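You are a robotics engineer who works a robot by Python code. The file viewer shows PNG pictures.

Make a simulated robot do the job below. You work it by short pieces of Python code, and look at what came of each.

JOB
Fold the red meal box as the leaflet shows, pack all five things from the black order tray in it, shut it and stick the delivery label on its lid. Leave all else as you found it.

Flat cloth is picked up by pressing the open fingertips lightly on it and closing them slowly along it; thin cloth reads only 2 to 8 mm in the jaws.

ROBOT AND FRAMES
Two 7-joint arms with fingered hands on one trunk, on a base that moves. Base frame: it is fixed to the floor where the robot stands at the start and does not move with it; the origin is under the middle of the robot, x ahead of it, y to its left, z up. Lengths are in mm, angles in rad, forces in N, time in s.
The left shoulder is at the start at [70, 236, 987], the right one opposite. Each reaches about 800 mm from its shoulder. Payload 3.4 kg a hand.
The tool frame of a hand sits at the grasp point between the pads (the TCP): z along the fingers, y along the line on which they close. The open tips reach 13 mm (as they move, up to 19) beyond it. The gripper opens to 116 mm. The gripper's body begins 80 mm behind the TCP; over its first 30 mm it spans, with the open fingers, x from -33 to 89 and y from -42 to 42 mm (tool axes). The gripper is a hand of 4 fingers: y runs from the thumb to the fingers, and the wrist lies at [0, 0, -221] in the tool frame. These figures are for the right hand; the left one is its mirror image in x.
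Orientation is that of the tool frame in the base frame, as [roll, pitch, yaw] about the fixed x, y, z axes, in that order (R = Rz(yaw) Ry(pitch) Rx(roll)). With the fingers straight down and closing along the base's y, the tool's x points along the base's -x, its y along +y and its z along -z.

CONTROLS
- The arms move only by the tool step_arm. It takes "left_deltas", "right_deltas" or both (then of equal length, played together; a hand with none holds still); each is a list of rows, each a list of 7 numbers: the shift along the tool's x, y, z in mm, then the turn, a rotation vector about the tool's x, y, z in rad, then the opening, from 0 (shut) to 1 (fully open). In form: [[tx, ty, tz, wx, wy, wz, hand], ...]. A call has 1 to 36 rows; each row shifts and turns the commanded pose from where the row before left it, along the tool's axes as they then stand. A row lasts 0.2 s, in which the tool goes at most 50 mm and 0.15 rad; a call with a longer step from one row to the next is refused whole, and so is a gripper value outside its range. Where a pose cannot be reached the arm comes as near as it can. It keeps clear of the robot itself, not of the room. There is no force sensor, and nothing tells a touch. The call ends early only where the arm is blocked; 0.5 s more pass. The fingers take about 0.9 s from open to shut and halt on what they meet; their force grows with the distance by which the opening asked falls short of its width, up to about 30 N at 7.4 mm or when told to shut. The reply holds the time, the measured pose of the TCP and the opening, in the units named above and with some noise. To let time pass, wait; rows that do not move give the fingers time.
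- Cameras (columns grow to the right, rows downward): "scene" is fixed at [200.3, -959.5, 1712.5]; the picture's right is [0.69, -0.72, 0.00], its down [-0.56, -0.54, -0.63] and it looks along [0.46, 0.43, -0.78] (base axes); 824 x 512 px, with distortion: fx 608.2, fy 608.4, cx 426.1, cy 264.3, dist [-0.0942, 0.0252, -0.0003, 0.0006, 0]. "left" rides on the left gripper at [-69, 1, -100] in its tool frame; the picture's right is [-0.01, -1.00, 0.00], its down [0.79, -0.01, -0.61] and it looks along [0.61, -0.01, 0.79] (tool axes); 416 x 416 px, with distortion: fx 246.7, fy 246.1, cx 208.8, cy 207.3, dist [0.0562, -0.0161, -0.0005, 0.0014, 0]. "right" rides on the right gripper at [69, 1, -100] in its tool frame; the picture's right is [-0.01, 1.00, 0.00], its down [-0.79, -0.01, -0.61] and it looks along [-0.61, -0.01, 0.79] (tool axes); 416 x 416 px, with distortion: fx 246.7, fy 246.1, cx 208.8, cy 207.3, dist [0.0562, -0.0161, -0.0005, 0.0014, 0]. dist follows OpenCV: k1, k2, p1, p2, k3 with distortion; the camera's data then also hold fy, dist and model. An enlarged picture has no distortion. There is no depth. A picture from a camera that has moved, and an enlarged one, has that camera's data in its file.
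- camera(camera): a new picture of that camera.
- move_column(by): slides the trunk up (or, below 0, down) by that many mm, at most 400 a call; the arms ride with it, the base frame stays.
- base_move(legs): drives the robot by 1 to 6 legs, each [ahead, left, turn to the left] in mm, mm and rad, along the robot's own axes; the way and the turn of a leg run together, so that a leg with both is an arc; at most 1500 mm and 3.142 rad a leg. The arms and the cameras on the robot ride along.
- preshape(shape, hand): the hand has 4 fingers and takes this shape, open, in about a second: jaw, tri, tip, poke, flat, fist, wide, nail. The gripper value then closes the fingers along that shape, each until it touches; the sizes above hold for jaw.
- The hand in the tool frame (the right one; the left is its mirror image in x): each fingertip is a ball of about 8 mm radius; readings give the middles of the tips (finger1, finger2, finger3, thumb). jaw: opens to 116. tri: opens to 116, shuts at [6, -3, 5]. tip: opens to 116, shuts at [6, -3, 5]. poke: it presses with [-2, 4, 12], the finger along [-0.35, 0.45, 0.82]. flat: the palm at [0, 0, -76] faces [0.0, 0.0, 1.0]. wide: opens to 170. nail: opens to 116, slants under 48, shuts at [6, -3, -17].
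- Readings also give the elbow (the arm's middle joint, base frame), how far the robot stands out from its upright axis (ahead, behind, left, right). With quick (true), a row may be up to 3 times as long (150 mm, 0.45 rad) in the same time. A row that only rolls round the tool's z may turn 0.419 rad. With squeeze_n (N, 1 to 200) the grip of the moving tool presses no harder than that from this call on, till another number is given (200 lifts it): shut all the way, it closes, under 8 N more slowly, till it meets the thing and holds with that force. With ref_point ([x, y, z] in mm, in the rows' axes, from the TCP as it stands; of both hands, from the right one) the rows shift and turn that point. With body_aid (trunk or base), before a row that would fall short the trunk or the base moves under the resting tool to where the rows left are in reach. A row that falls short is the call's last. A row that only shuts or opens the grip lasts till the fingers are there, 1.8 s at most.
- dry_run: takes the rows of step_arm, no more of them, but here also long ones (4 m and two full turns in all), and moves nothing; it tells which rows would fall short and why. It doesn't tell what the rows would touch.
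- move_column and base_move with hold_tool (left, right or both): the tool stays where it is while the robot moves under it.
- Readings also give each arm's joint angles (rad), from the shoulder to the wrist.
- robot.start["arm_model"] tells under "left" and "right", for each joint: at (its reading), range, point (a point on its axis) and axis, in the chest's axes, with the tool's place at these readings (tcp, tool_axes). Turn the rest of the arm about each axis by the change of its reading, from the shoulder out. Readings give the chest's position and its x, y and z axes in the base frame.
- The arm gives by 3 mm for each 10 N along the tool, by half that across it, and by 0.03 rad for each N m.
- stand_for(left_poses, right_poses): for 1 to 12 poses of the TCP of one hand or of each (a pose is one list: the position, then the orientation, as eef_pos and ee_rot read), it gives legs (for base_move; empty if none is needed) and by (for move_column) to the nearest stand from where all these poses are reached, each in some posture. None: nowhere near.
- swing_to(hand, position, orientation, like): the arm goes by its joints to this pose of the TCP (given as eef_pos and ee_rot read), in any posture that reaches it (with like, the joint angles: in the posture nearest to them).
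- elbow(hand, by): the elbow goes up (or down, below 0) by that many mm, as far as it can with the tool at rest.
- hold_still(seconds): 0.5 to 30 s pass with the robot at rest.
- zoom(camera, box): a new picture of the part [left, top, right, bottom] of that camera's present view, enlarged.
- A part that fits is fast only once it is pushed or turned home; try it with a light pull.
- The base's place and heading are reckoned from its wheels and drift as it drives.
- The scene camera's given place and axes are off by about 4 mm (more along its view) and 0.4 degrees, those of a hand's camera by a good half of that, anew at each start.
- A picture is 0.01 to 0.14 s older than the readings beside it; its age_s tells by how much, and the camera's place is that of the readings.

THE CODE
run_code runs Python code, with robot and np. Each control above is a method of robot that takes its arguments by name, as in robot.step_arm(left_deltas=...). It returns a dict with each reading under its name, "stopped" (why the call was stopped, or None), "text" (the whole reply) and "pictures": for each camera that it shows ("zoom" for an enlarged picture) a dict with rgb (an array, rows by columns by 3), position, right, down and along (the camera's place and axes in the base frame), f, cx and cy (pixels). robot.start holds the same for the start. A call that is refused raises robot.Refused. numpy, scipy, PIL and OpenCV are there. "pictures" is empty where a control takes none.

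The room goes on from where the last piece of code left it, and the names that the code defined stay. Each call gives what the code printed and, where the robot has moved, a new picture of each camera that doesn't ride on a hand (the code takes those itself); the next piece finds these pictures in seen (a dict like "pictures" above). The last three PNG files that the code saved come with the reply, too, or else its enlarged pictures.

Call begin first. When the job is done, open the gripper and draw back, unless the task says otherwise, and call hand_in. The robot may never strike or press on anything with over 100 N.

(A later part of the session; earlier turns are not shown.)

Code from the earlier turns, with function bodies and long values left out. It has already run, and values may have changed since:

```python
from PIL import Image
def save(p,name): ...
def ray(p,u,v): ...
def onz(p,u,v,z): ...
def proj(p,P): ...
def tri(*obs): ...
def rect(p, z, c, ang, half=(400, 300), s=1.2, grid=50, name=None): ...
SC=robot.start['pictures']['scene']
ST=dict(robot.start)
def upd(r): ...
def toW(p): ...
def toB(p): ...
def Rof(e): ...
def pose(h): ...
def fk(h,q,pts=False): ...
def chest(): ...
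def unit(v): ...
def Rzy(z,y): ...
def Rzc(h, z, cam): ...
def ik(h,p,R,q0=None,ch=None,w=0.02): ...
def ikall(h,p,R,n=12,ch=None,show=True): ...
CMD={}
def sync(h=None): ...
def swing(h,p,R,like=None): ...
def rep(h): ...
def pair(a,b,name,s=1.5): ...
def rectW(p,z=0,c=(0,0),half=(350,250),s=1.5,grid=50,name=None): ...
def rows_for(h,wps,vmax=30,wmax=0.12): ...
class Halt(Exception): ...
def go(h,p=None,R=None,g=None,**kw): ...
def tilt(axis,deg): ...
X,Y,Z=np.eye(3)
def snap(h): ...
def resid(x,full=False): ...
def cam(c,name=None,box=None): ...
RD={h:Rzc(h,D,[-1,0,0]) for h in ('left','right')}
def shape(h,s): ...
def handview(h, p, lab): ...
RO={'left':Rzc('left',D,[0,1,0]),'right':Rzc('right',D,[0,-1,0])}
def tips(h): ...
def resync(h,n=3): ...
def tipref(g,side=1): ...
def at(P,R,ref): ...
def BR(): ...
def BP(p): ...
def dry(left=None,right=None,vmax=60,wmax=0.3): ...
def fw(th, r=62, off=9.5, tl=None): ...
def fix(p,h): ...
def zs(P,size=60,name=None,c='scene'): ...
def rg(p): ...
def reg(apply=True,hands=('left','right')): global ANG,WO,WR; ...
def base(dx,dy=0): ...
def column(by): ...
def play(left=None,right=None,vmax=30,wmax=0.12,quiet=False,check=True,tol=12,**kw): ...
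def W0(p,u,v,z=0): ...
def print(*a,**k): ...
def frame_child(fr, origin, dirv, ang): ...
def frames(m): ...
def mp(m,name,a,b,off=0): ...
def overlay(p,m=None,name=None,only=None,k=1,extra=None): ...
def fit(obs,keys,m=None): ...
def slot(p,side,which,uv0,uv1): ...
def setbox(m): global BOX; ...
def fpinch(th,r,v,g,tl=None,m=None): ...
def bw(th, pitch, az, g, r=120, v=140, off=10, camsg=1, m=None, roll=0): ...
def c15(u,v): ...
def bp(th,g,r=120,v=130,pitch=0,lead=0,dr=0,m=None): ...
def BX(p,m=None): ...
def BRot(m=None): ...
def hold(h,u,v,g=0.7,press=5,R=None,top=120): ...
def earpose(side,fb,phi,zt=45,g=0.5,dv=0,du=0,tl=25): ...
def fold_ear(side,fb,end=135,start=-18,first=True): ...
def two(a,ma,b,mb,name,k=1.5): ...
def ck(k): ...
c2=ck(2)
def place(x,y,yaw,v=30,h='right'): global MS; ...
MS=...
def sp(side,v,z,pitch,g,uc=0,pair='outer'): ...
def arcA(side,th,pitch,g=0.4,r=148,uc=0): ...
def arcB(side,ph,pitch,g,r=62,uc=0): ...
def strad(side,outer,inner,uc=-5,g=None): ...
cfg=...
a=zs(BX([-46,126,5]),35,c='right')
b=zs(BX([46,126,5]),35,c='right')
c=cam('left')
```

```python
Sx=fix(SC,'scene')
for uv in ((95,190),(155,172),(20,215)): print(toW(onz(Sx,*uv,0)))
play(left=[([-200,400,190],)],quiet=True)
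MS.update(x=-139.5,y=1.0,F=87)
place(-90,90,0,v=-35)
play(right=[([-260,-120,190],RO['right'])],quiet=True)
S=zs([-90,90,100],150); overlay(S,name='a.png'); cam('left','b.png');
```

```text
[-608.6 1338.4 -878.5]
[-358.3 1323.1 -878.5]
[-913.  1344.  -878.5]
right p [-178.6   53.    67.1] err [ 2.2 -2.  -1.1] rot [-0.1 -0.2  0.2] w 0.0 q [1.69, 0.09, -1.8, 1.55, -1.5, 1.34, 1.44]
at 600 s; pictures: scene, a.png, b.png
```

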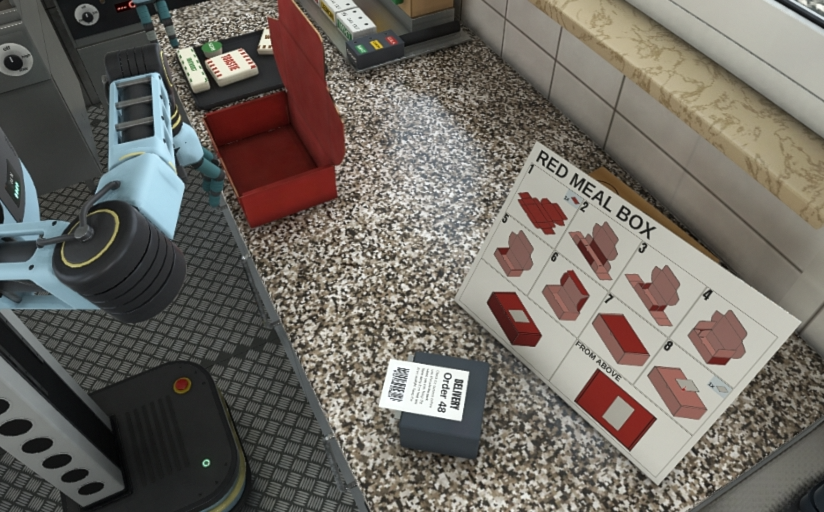

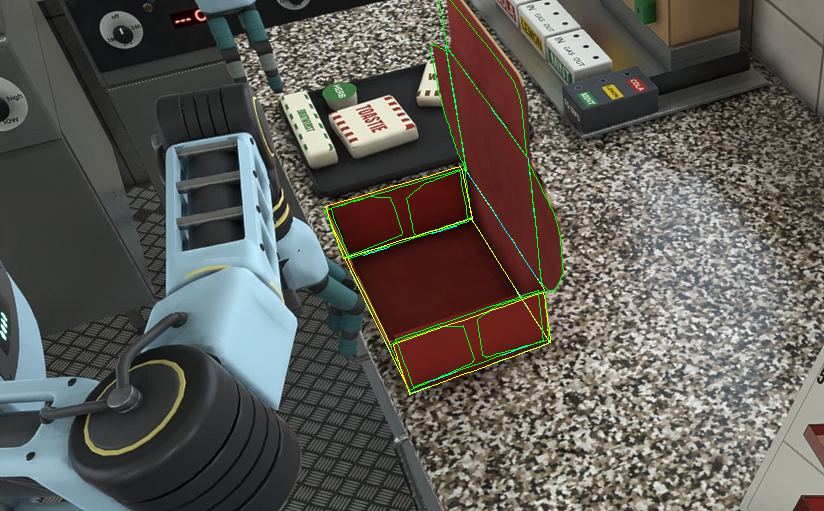

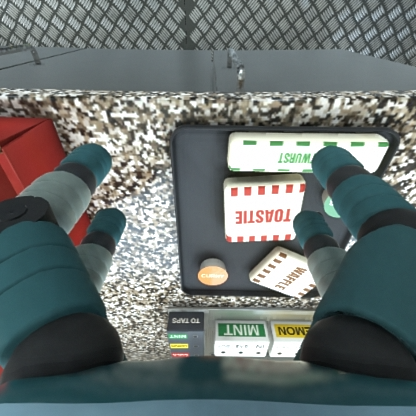

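```python
play(right=[([-200,-380,190],)],left=[([-200,260,190],)],quiet=True)
base(72,170)
play(right=[([-80,-230,150],)],left=[([-130,300,170],)],quiet=True)
reg()
play(right=[([-200,-300,190],)],left=[([-60,480,170],tilt(Y,20)@RD['left'],1.0)],quiet=True); upd(robot.hold_still(seconds=0.5))
T1=cam('left'); 
play(left=[([-100,440,170],tilt(Y,-10)@RD['left'],1.0)],quiet=True); upd(robot.hold_still(seconds=0.5)); T2=cam('left')
TS=zs([-10,480,20],48)
a=rectW(T1,30,c=(0,490),half=(160,190),s=2.6,grid=20); b=rectW(TS,30,c=(0,490),half=(160,190),s=2.6,grid=20)
Image.fromarray(np.hstack([np.array(a),np.array(b)])).save('a.png'); pair(T1,T2,'b.png',2)
```

```text
chest [-531.4  160.2  325.3] [239.0, 102.4, -0.312]
reg n 360 V range -280.0 328.0 shift [-0.1 -4.7  1.7] res 0.88
at 613 s; pictures: scene, a.png, b.png
```

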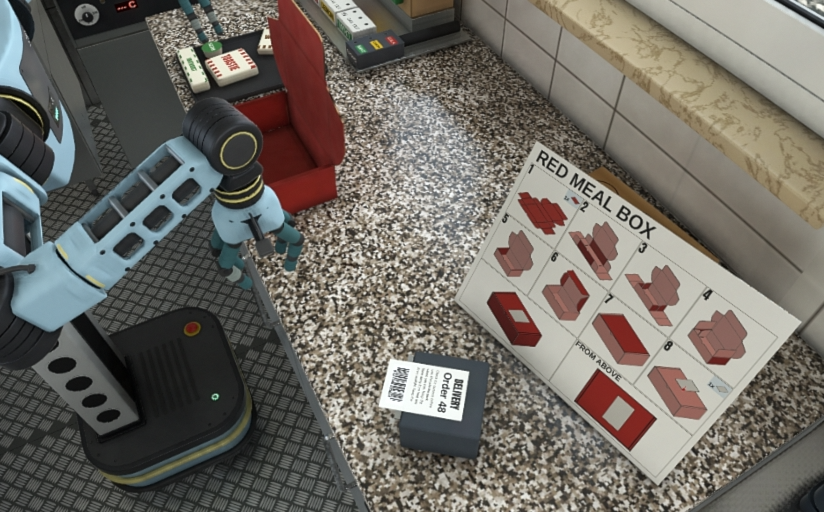

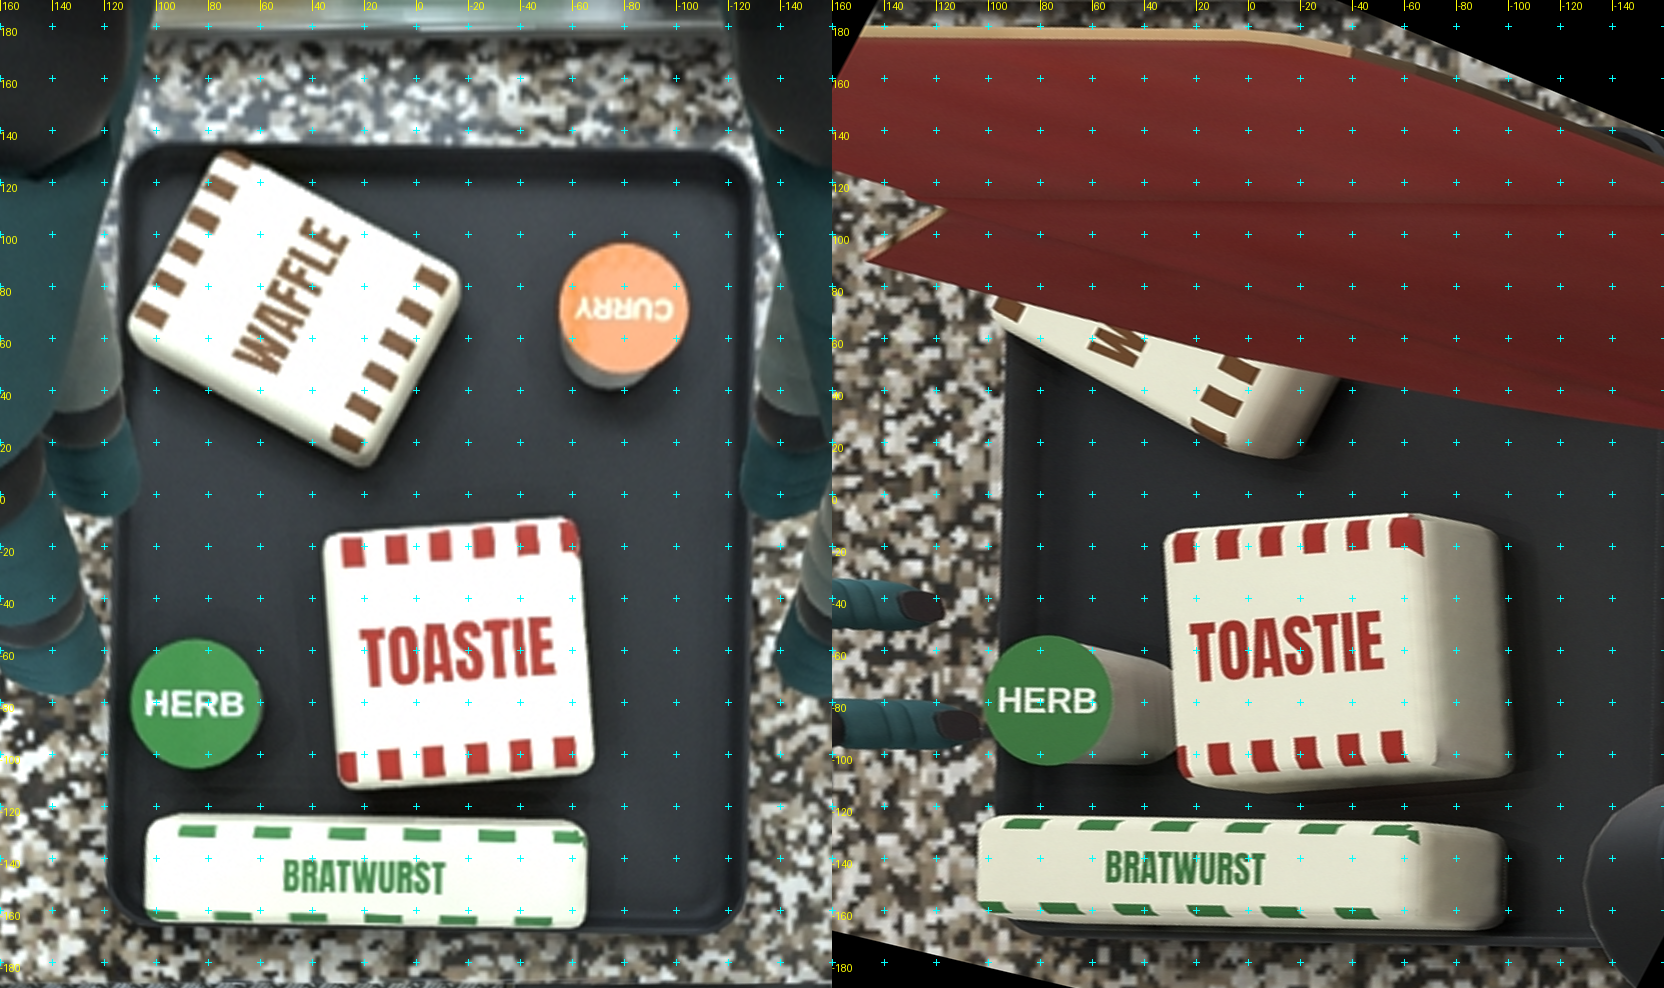

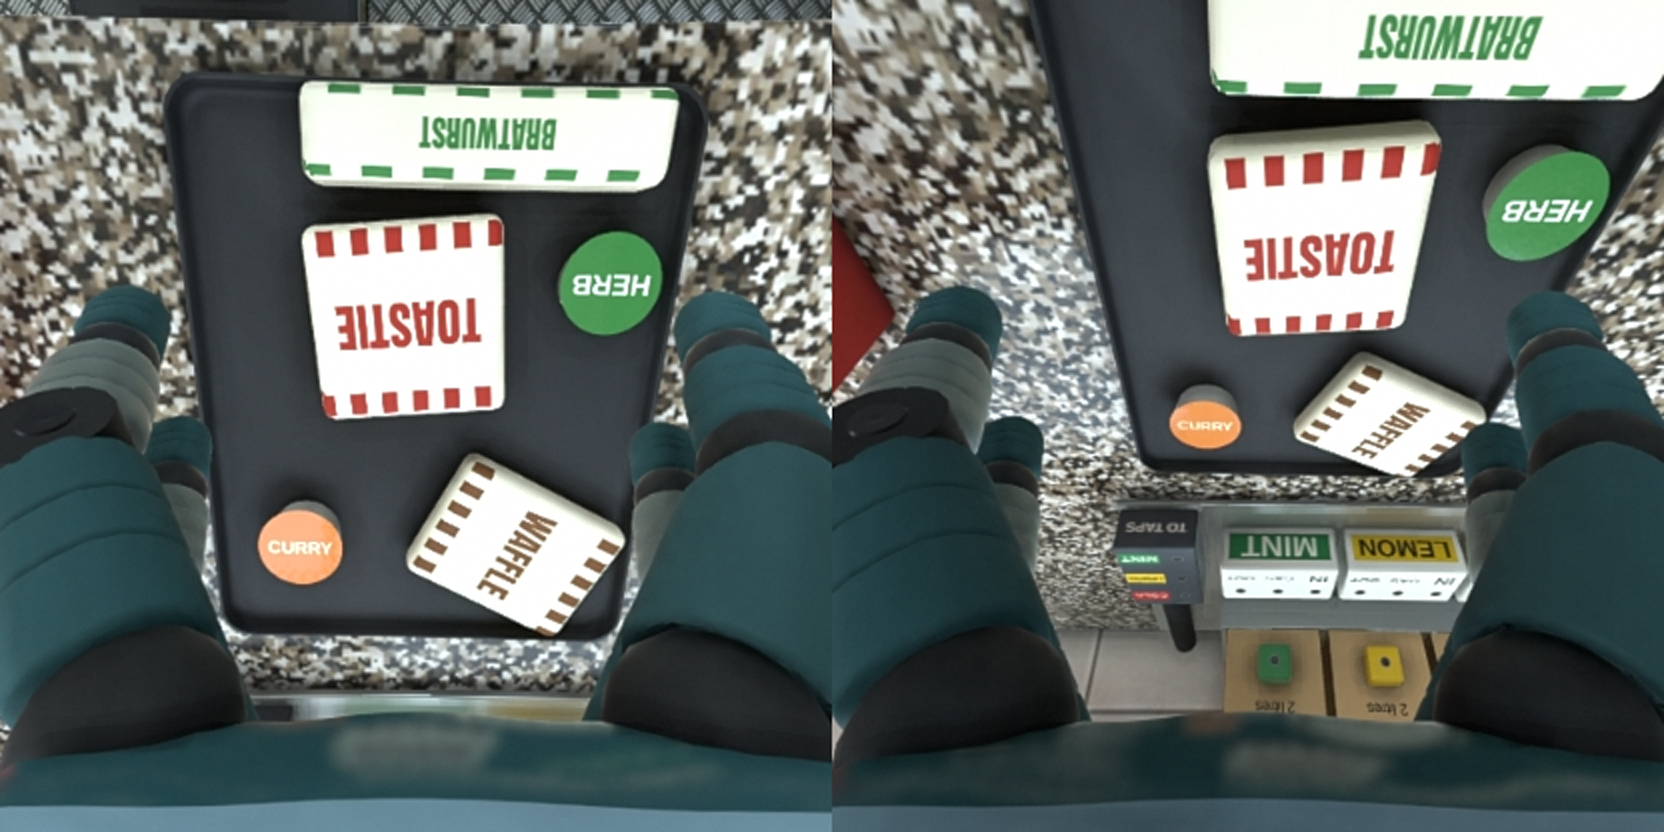

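```python
def unrect(p,z,c,half,s,j,i):
    return proj(p,toB([c[0]+half[1]-i/s,c[1]+half[0]-j/s,z]))[0]
def tw(*o):
    X_,e=tri(*o); return toW(X_),e
ur=lambda j,i: unrect(TS,30,(0,490),(160,190),2.6,j-832,i)
c2b=lambda u,v:c2(u-832,v)
print('herb',tw((T1,*c2(611,285)),(T2,*c2b(1547,210)),(TS,*ur(1047,701))))
print('toastie',tw((T1,*c2(409,325)),(T2,*c2b(1320,257)),(TS,*ur(1287,646))))
print('brat',tw((T1,*c2(488,133)),(T2,*c2b(1450,37)),(TS,*ur(1185,868))))
print('curry',tw((T1,*c2(300,547)),(T2,*c2b(1205,426))), tw((T1,*c2(300,547)),(fix(SC,'scene'),293,62.5)))
print('waffle',tw((T1,*c2(516,557)),(T2,*c2b(1402,431))), tw((T1,*c2(516,557)),(fix(SC,'scene'),277,36.5)))
print('tray corner',tw((T1,*c2(232,629)),(T2,*c2b(1147,468))))
im=np.array(rectW(T1,22,c=(60,490),half=(160,110),s=4,grid=20)).astype(float)
Image.fromarray((255*(im/255)**0.55).astype(np.uint8)).save('a.png')
```

```text
herb (array([-79.1, 578. ,  24.4]), [1.0, 0.7, 0.9])
toastie (array([-59.2, 474.8,  30.5]), [1.0, 0.5, 0.7])
brat (array([-145.3,  510.4,   33. ]), [1.2, 0.6, 1.2])
curry (array([ 72.8, 409.6,  27.6]), [0.1, 0.1]) (array([ 76.3, 408.4,  23.3]), [0.7, 0.7])
waffle (array([ 73.4, 542. ,  32.1]), [4.3, 4.3]) (array([ 81.7, 540.3,  23.4]), [0.5, 0.5])
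tray corner (array([146. , 355.9,  10.3]), [0.3, 0.3])
at 613 s; pictures: a.png
```

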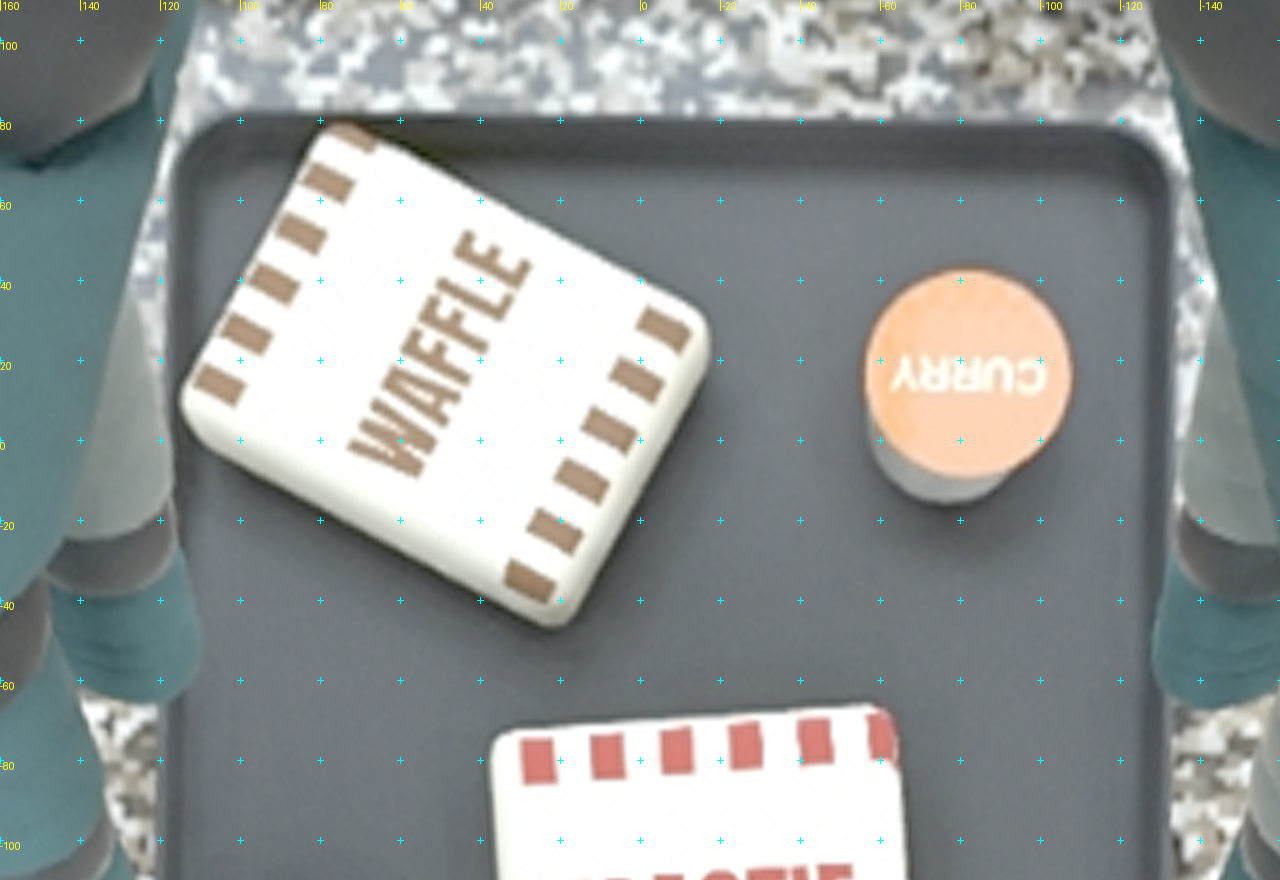

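```python
def gw(w): return float(np.clip(w/116,0,1))
def pick(p,R,wopen,zt,force=12,top=110,show='a.png',close=True):
    hi=np.array([p[0],p[1],top]); lo=np.array([p[0],p[1],zt]); ref=np.array([0,0,5.])
    play(left=[(at(hi,R,ref),R,gw(wopen))],quiet=True); resync('left',2)
    play(left=[(at(hi,R,ref),R,gw(wopen)),(at(lo+[0,0,28],R,ref),)],vmax=20,quiet=True)
    e=pose('left')[0]-CMD['left'][0]; e[2]=0
    a=cam('left')
    play(left=[(at(lo,R,ref)-e,)],vmax=7); b=cam('left')
    if close:
        play(left=[(None,None,0.0)],squeeze_n=force); b=cam('left')
    pair(a,b,show)
Rt=tilt(Z,4)@RD['left']
pick((-59.5,474.5),Rt,109,16); print(tips('left'))
```

```text
left p [-59.5 474.7  20.2] err [-0.3 -2.  -0.8] rot [ 0.1  0.3 -0. ] w 109.5 q [1.59, 1.11, -1.83, 1.74, -1.6, 1.33, 2.29]
left p [-59.4 474.4  20. ] err [-0.2 -2.3 -1. ] rot [-0.1  0.3 -0. ] w 97.8 q [1.58, 1.11, -1.83, 1.74, -1.6, 1.33, 2.29]
[[-73.6 413.1  14.6]
 [-35.9 417.   14.7]
 [-44.3 529.2  15.1]
 [-82.6 526.8  15.4]]
at 620 s; pictures: scene, a.png
```

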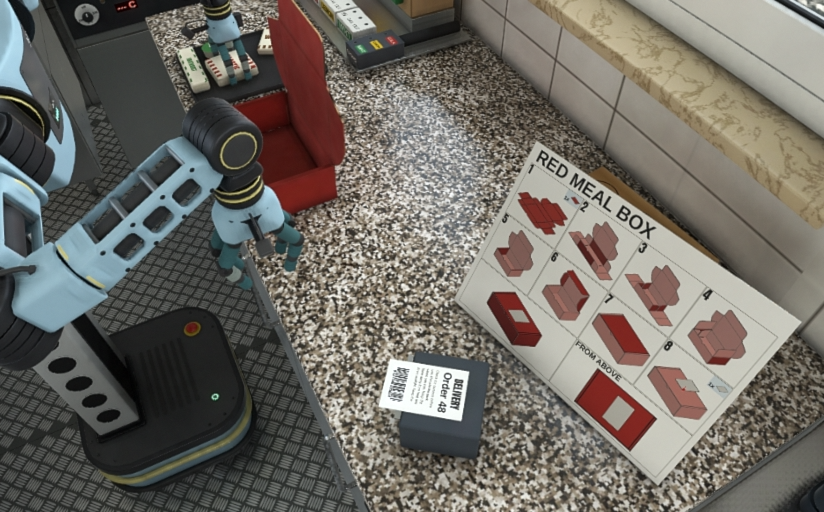

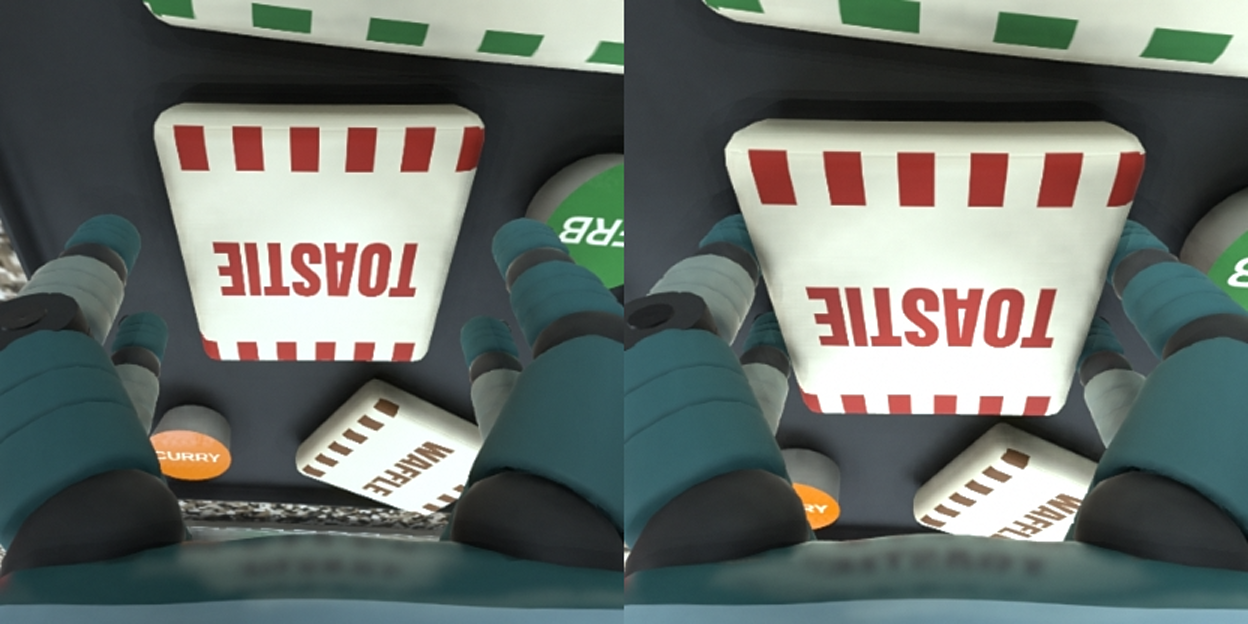

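```python
P=CMD['left'][0].copy()
play(left=[(P+[0,0,8],),([-35,447,29],RD['left']),([-35,447,21],)],vmax=7,wmax=0.04)
play(left=[(None,None,gw(110))],quiet=True); play(left=[([-35,447,100],)],vmax=15,quiet=True)
Rb_=tilt(Z,-0.7)@RO['left']
pick((-145,510),Rb_,56,24.5,force=14); print(tips('left'))
```

```text
left p [-34.8 446.2  19.9] err [ 0.2 -0.8 -1.1] rot [0.3 0.3 0.3] w 98.7 q [1.57, 0.98, -1.81, 1.65, -1.59, 1.34, 2.26]
left p [-144.9  512.7   30.6] err [-0.2  4.2  1.1] rot [-0.2  0.3 -0.3] w 56.1 q [1.52, 1.45, -1.76, 2.08, -1.69, 1.36, 0.63]
left p [-144.8  512.6   30.1] err [-0.2  4.1  0.6] rot [-0.3  0.2 -0.3] w 36.2 q [1.52, 1.45, -1.76, 2.08, -1.69, 1.36, 0.63]
[[-170.1  532.2   26.4]
 [-170.1  493.9   24.8]
 [-120.1  492.8   25.5]
 [-119.2  531.4   26. ]]
at 634 s; pictures: scene, a.png
```

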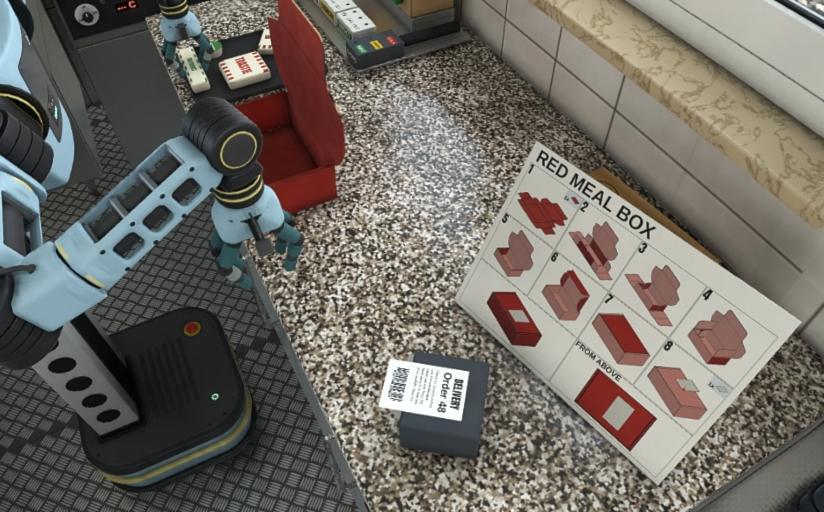

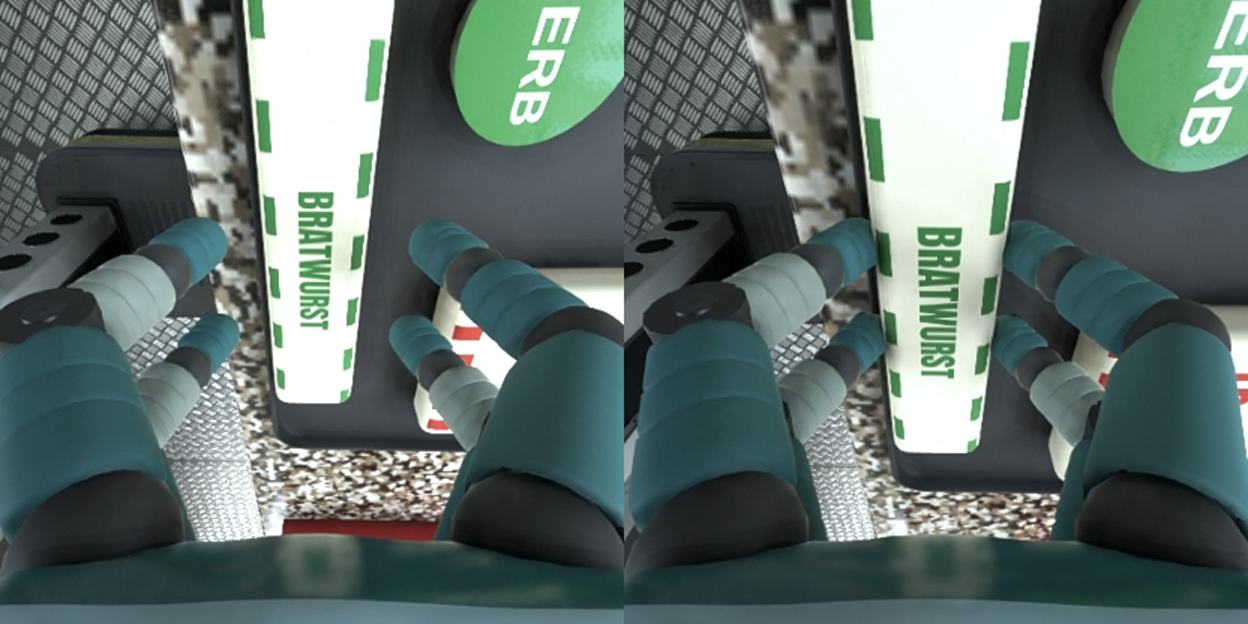

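```python
P=CMD['left'][0].copy()
play(left=[(P+[0,0,20],)],vmax=6); a=cam('left')
if ST['left_width']>30:
    play(left=[(P+[10,0,115],)],vmax=15,quiet=True)
    play(left=[([-110,300,145],RO['left']),(BX([5,0,145]),)],vmax=25)
b=cam('left'); two(a,MS,b,MS,'a.png'); S=zs([-90,90,100],120); overlay(S,name='b.png');
```

```text
left p [-145.   510.    49.8] err [-0.3  1.6  0.3] rot [-0.3  0.2 -0.3] w 36.2 q [1.55, 1.47, -1.73, 2.1, -1.66, 1.42, 0.63]
left p [-83.9  92.7 148. ] err [1.1 2.7 3. ] rot [-0.1  0.5 -0.5] w 36.0 q [1.67, 0.04, -1.56, 1.35, -1.47, 1.61, 1.32]
at 641 s; pictures: scene, a.png, b.png
```

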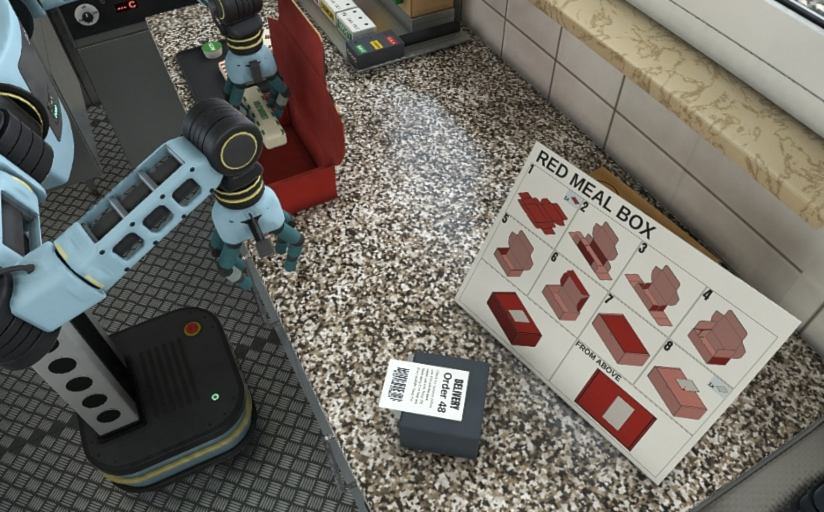

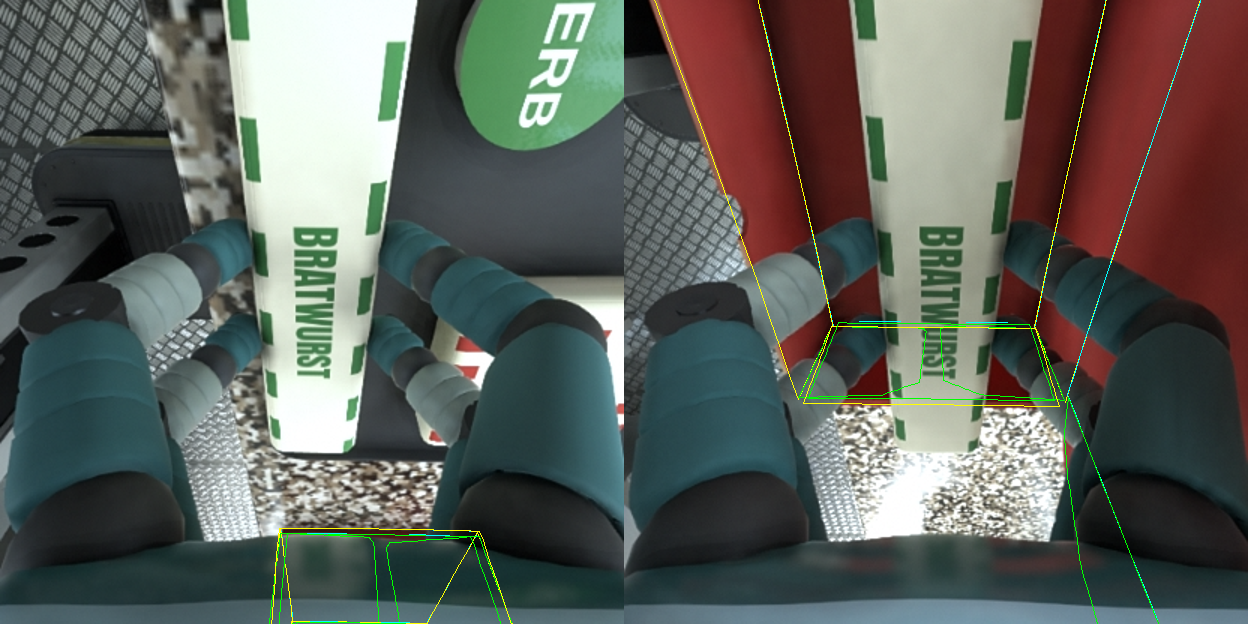

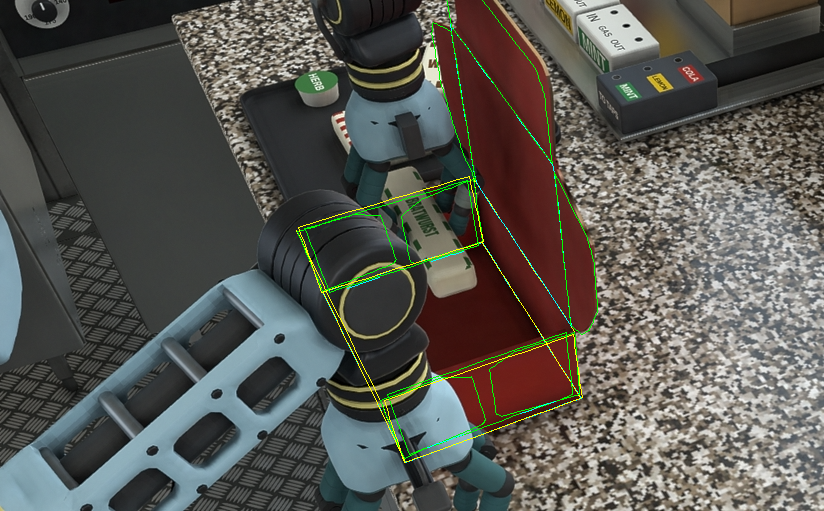

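```python
def setdown(p,R,ztcp,wopen,top=140):
    play(left=[(np.r_[p[:2],top],R)],vmax=25,quiet=True)
    play(left=[(np.r_[p[:2],ztcp+22],R)],vmax=14,quiet=True)
    e=pose('left')[0]-CMD['left'][0]
    play(left=[(np.r_[p[:2],ztcp-0.7]-e,R)],vmax=5); a=cam('left')
    play(left=[(None,None,gw(wopen))],quiet=True); play(left=[(None,None,None,1)],quiet=True)
    play(left=[(CMD['left'][0]+[0,0,25],)],vmax=8,quiet=True); play(left=[(np.r_[p[:2],top],)],vmax=20,quiet=True)
    return a
a=setdown(BX([15,0,0]),RO['left'],30.1,52)
play(left=[(BX([-30,0,135]),RD['left'],0.7)],quiet=True)
b=cam('left'); two(a,MS,b,MS,'a.png'); rectW(b,33,c=BX([0,0,0])[:2],half=(160,110),s=3,grid=20,name='b.png');
```

```text
left p [-74.7  88.5  29.4] err [0.  1.4 2.3] rot [-0.1  0.4 -0. ] w 36.0 q [1.48, 0.0, -1.71, 1.26, -1.61, 1.41, 1.28]
at 653 s; pictures: scene, a.png, b.png
```

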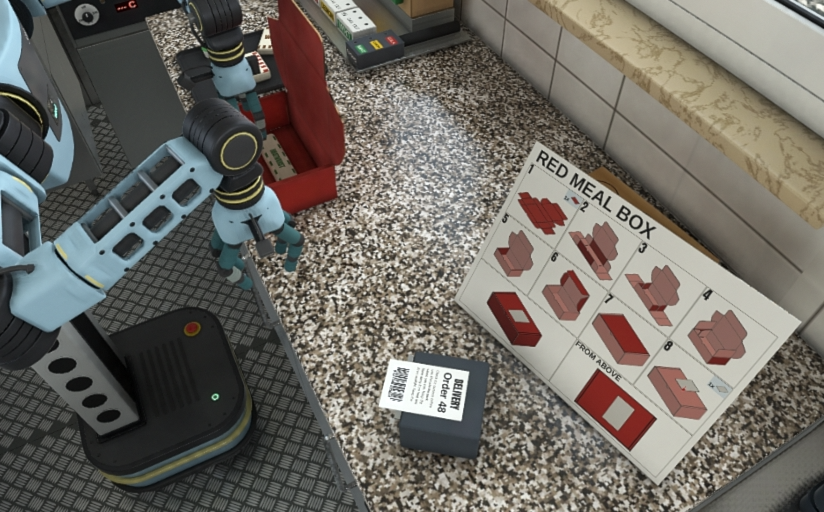

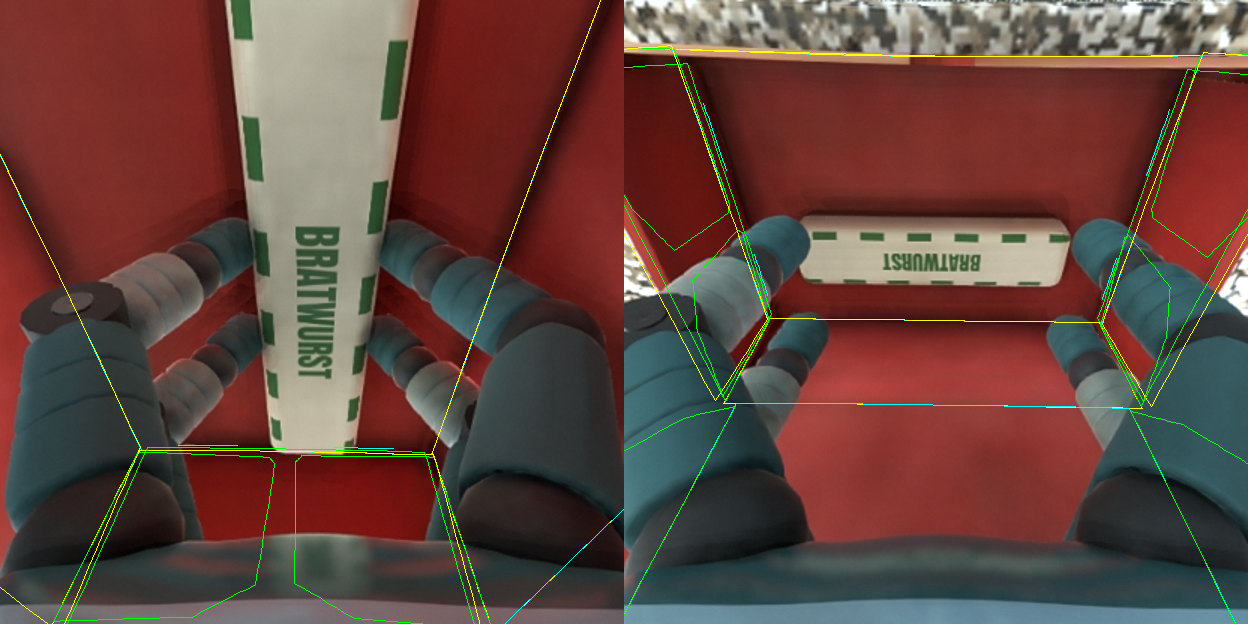

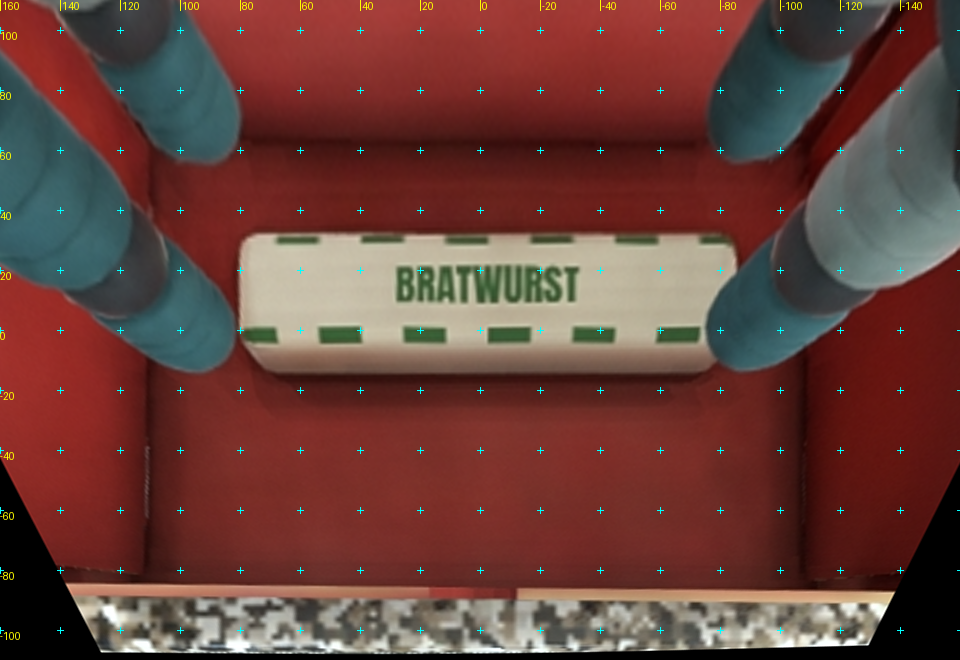

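```python
resync('left',2)
play(left=[(BX([-43,-2,130]),RD['left'],0.6),(BX([-43,-2,45]),)],vmax=20,quiet=True)
e=pose('left')[0]-CMD['left'][0]
play(left=[(BX([-43,-2,21])-e,),(BX([-30,-2,21])-e,),(BX([15,-2,21])-e,)],vmax=6)
play(left=[(BX([0,-2,24]),),(BX([-30,0,135]),None,0.7)],vmax=15,quiet=True)
b=cam('left'); rectW(b,33,c=BX([0,0,0])[:2],half=(160,110),s=3,grid=20,name='b.png')
play(left=[([-130,300,140],),([-79,578,110],RO['left'],0.6)],quiet=True)
c=cam('left'); rectW(c,24,c=(-79,578),half=(120,100),s=3,grid=20,name='a.png');
```

```text
left p [-74.8  87.1  19.6] err [-1.6 -1.9 -1. ] rot [ 0.1 -0.3 -0.4] w 69.8 q [1.75, -0.1, -2.09, 1.25, -1.21, 1.13, 2.8]
at 667 s; pictures: scene, b.png, a.png
```

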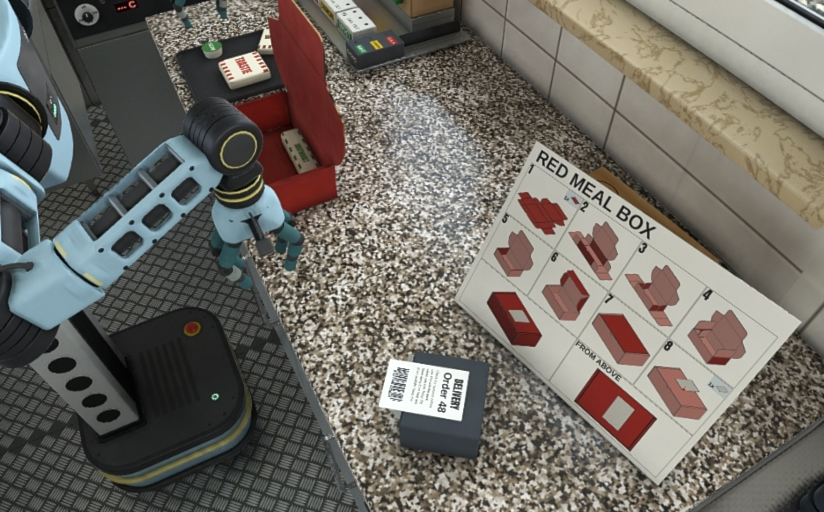

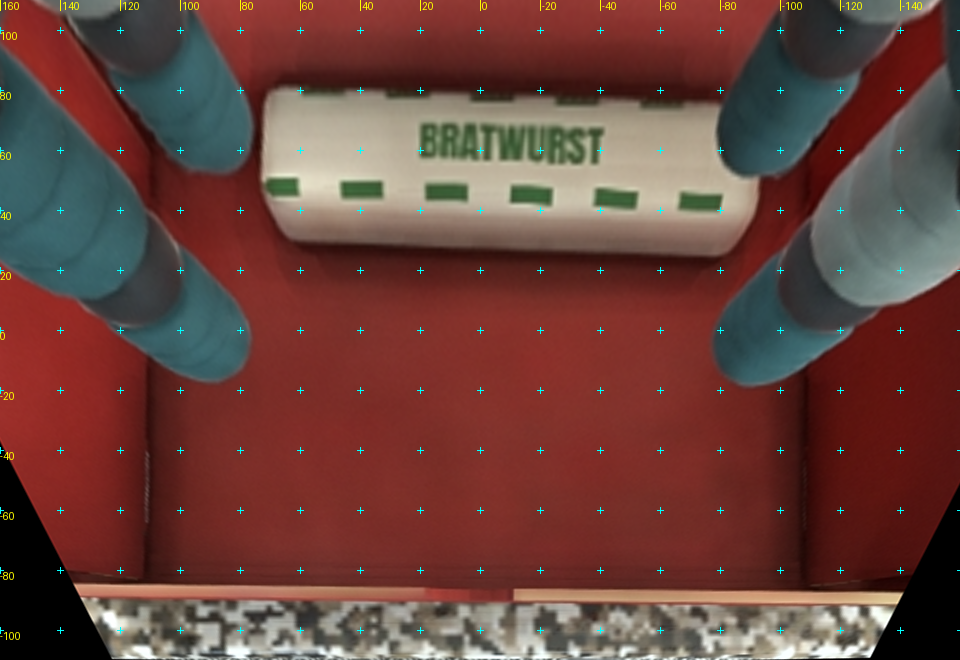

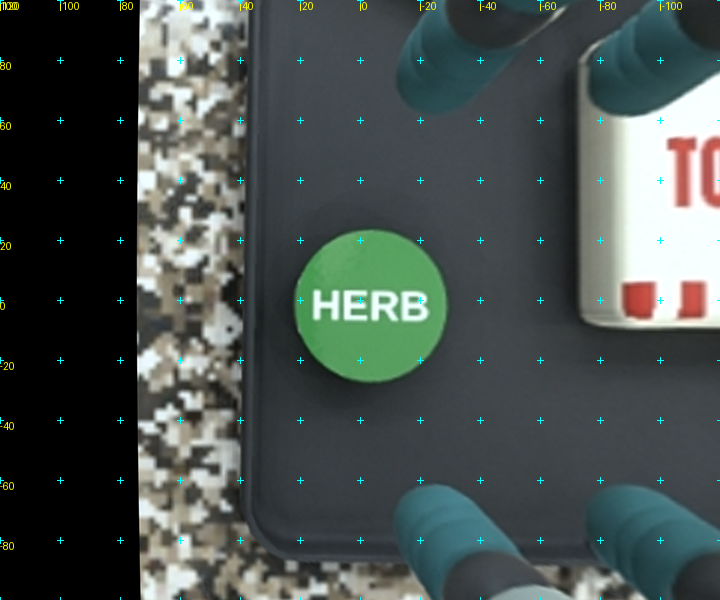

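```python
pick((-81,574.5),RO['left'],58,15.5,force=9); print(tips('left'))
Z0=pose('left')[0][2]
play(left=[(CMD['left'][0]+[0,0,24],)],vmax=6); cam('left','b.png');
```

```text
left p [-80.8 573.4  23.2] err [-0.9  0.1  2.7] rot [-0.1 -0.3  0.1] w 57.4 q [1.88, 1.29, -2.19, 1.7, -1.53, 1.23, 0.39]
left p [-80.9 573.4  23.1] err [-1.   0.1  2.6] rot [-0.1 -0.3  0.1] w 29.7 q [1.88, 1.29, -2.19, 1.7, -1.53, 1.23, 0.39]
[[-104.2  592.8   19.2]
 [-101.9  554.8   19.2]
 [ -60.8  555.    18.9]
 [ -59.4  591.9   19.4]]
left p [-80.  573.4  46.3] err [-0.1  0.   1.8] rot [-0.1 -0.4  0.3] w 28.7 q [1.92, 1.31, -2.16, 1.72, -1.52, 1.3, 0.39]
at 675 s; pictures: scene, a.png, b.png
```

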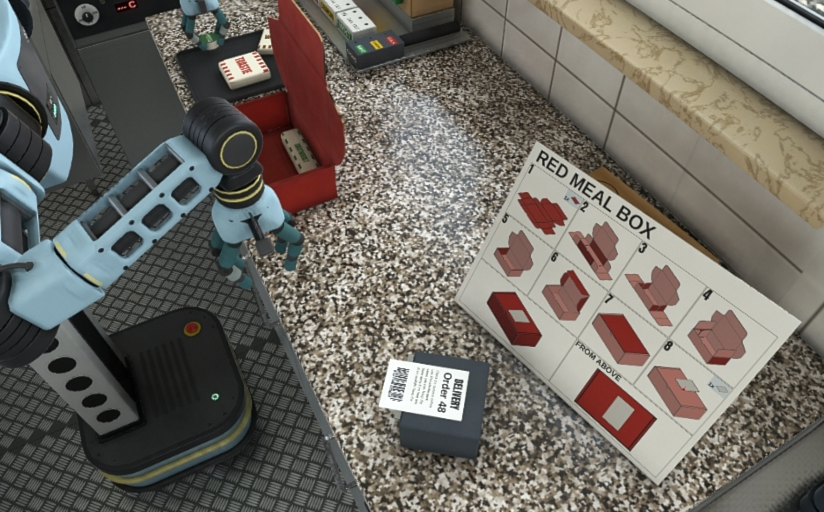

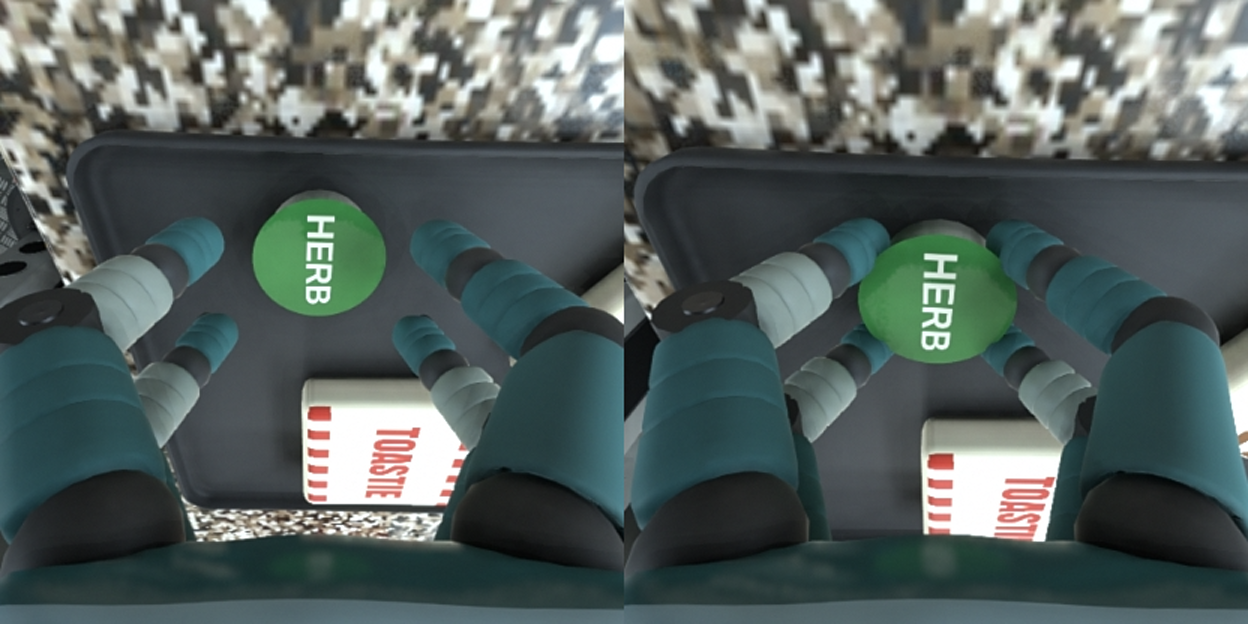

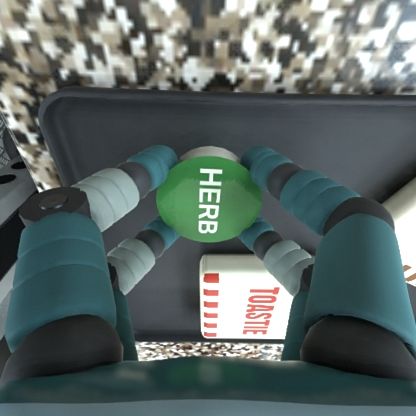

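```python
play(left=[(CMD['left'][0]*[1,1,0]+[0,0,135],)],vmax=15,quiet=True)
play(left=[([-135,330,135],RD['left'])],vmax=25,quiet=True)
a=setdown(BX([-43,58,0]),RD['left'],21.5,50,top=135)
b=cam('left'); two(a,MS,b,MS,'a.png')
play(left=[([-110,340,135],),([20,409,120],RD['left'],0.6)],quiet=True)
c=cam('left'); rectW(c,24,c=(75,409),half=(120,100),s=3,grid=20,name='b.png');
```

```text
left p [-132.8  148.8   21.9] err [1.9 1.  1. ] rot [-0.1 -0.2  0.3] w 26.5 q [1.91, 0.1, -2.17, 1.73, -1.27, 0.99, 3.02]
at 694 s; pictures: scene, a.png, b.png
```

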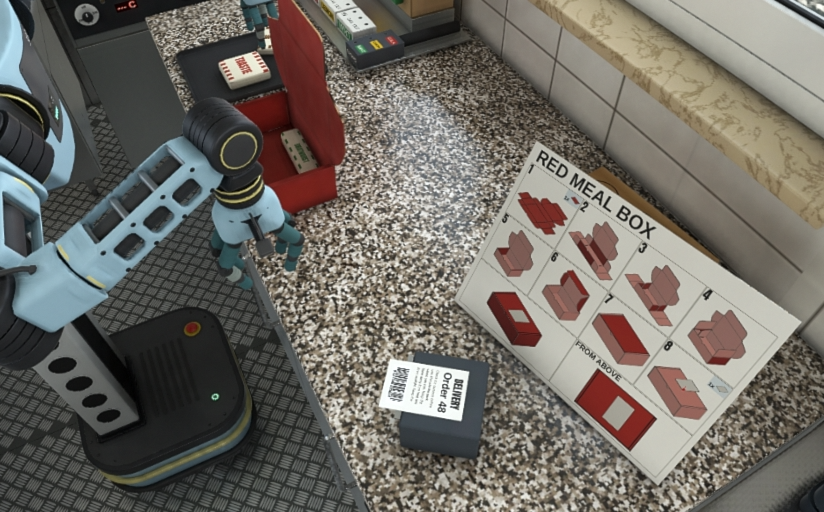

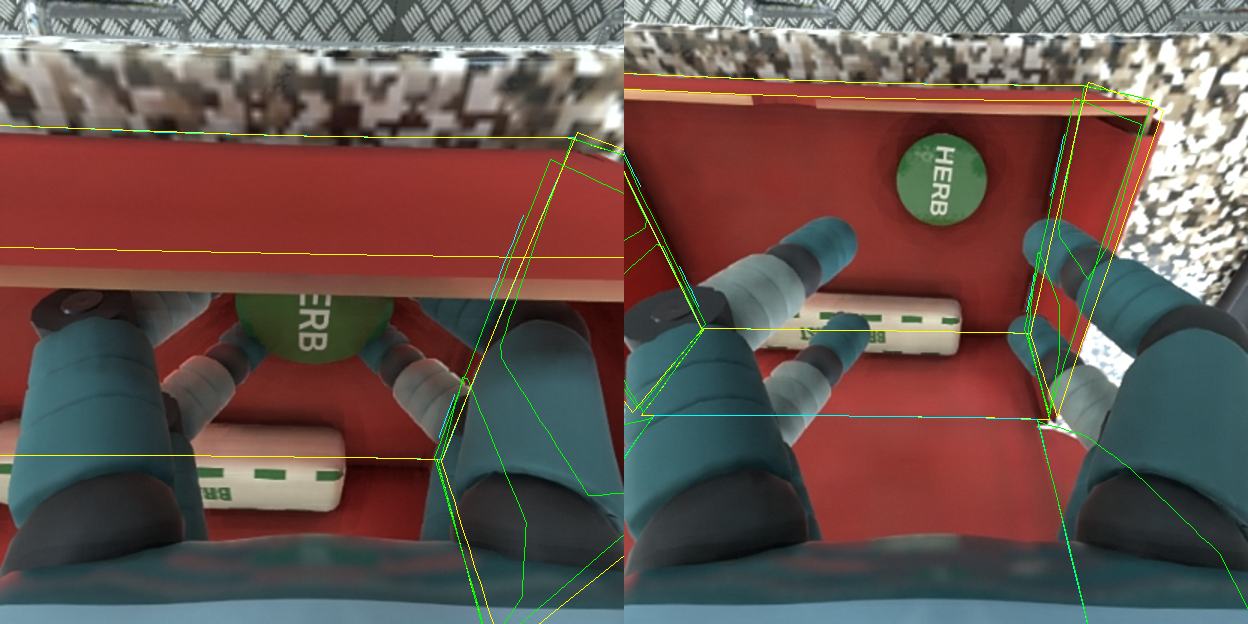

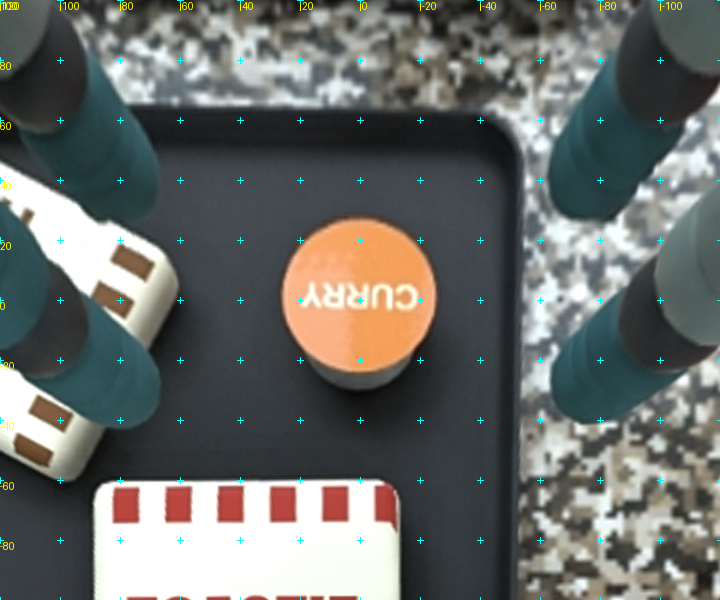

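```python
pick((76.5,409),RD['left'],52,17,force=9,top=90); print(tips('left'))
play(left=[(CMD['left'][0]+[0,0,24],)],vmax=6); c=cam('left','b.png')
```

```text
left p [ 77.6 409.8  21.4] err [ 1.8  0.4 -0.6] rot [ 0.1 -0.1 -0.1] w 51.5 q [1.68, 0.45, -2.14, 0.92, -1.16, 1.22, 1.95]
left p [ 77.5 409.9  21.2] err [ 1.7  0.5 -0.8] rot [ 0.1 -0.1 -0.1] w 30.8 q [1.68, 0.45, -2.14, 0.92, -1.16, 1.22, 1.95]
[[ 58.9 384.1  16.5]
 [ 96.8 391.8  16.2]
 [ 96.6 428.8  16.4]
 [ 58.1 436.   15.9]]
left p [ 76.8 410.1  45.9] err [ 1.   0.7 -0.1] rot [ 0.1 -0.2 -0.1] w 30.4 q [1.73, 0.47, -2.13, 0.97, -1.16, 1.26, 1.97]
at 702 s; pictures: scene, a.png, b.png
```

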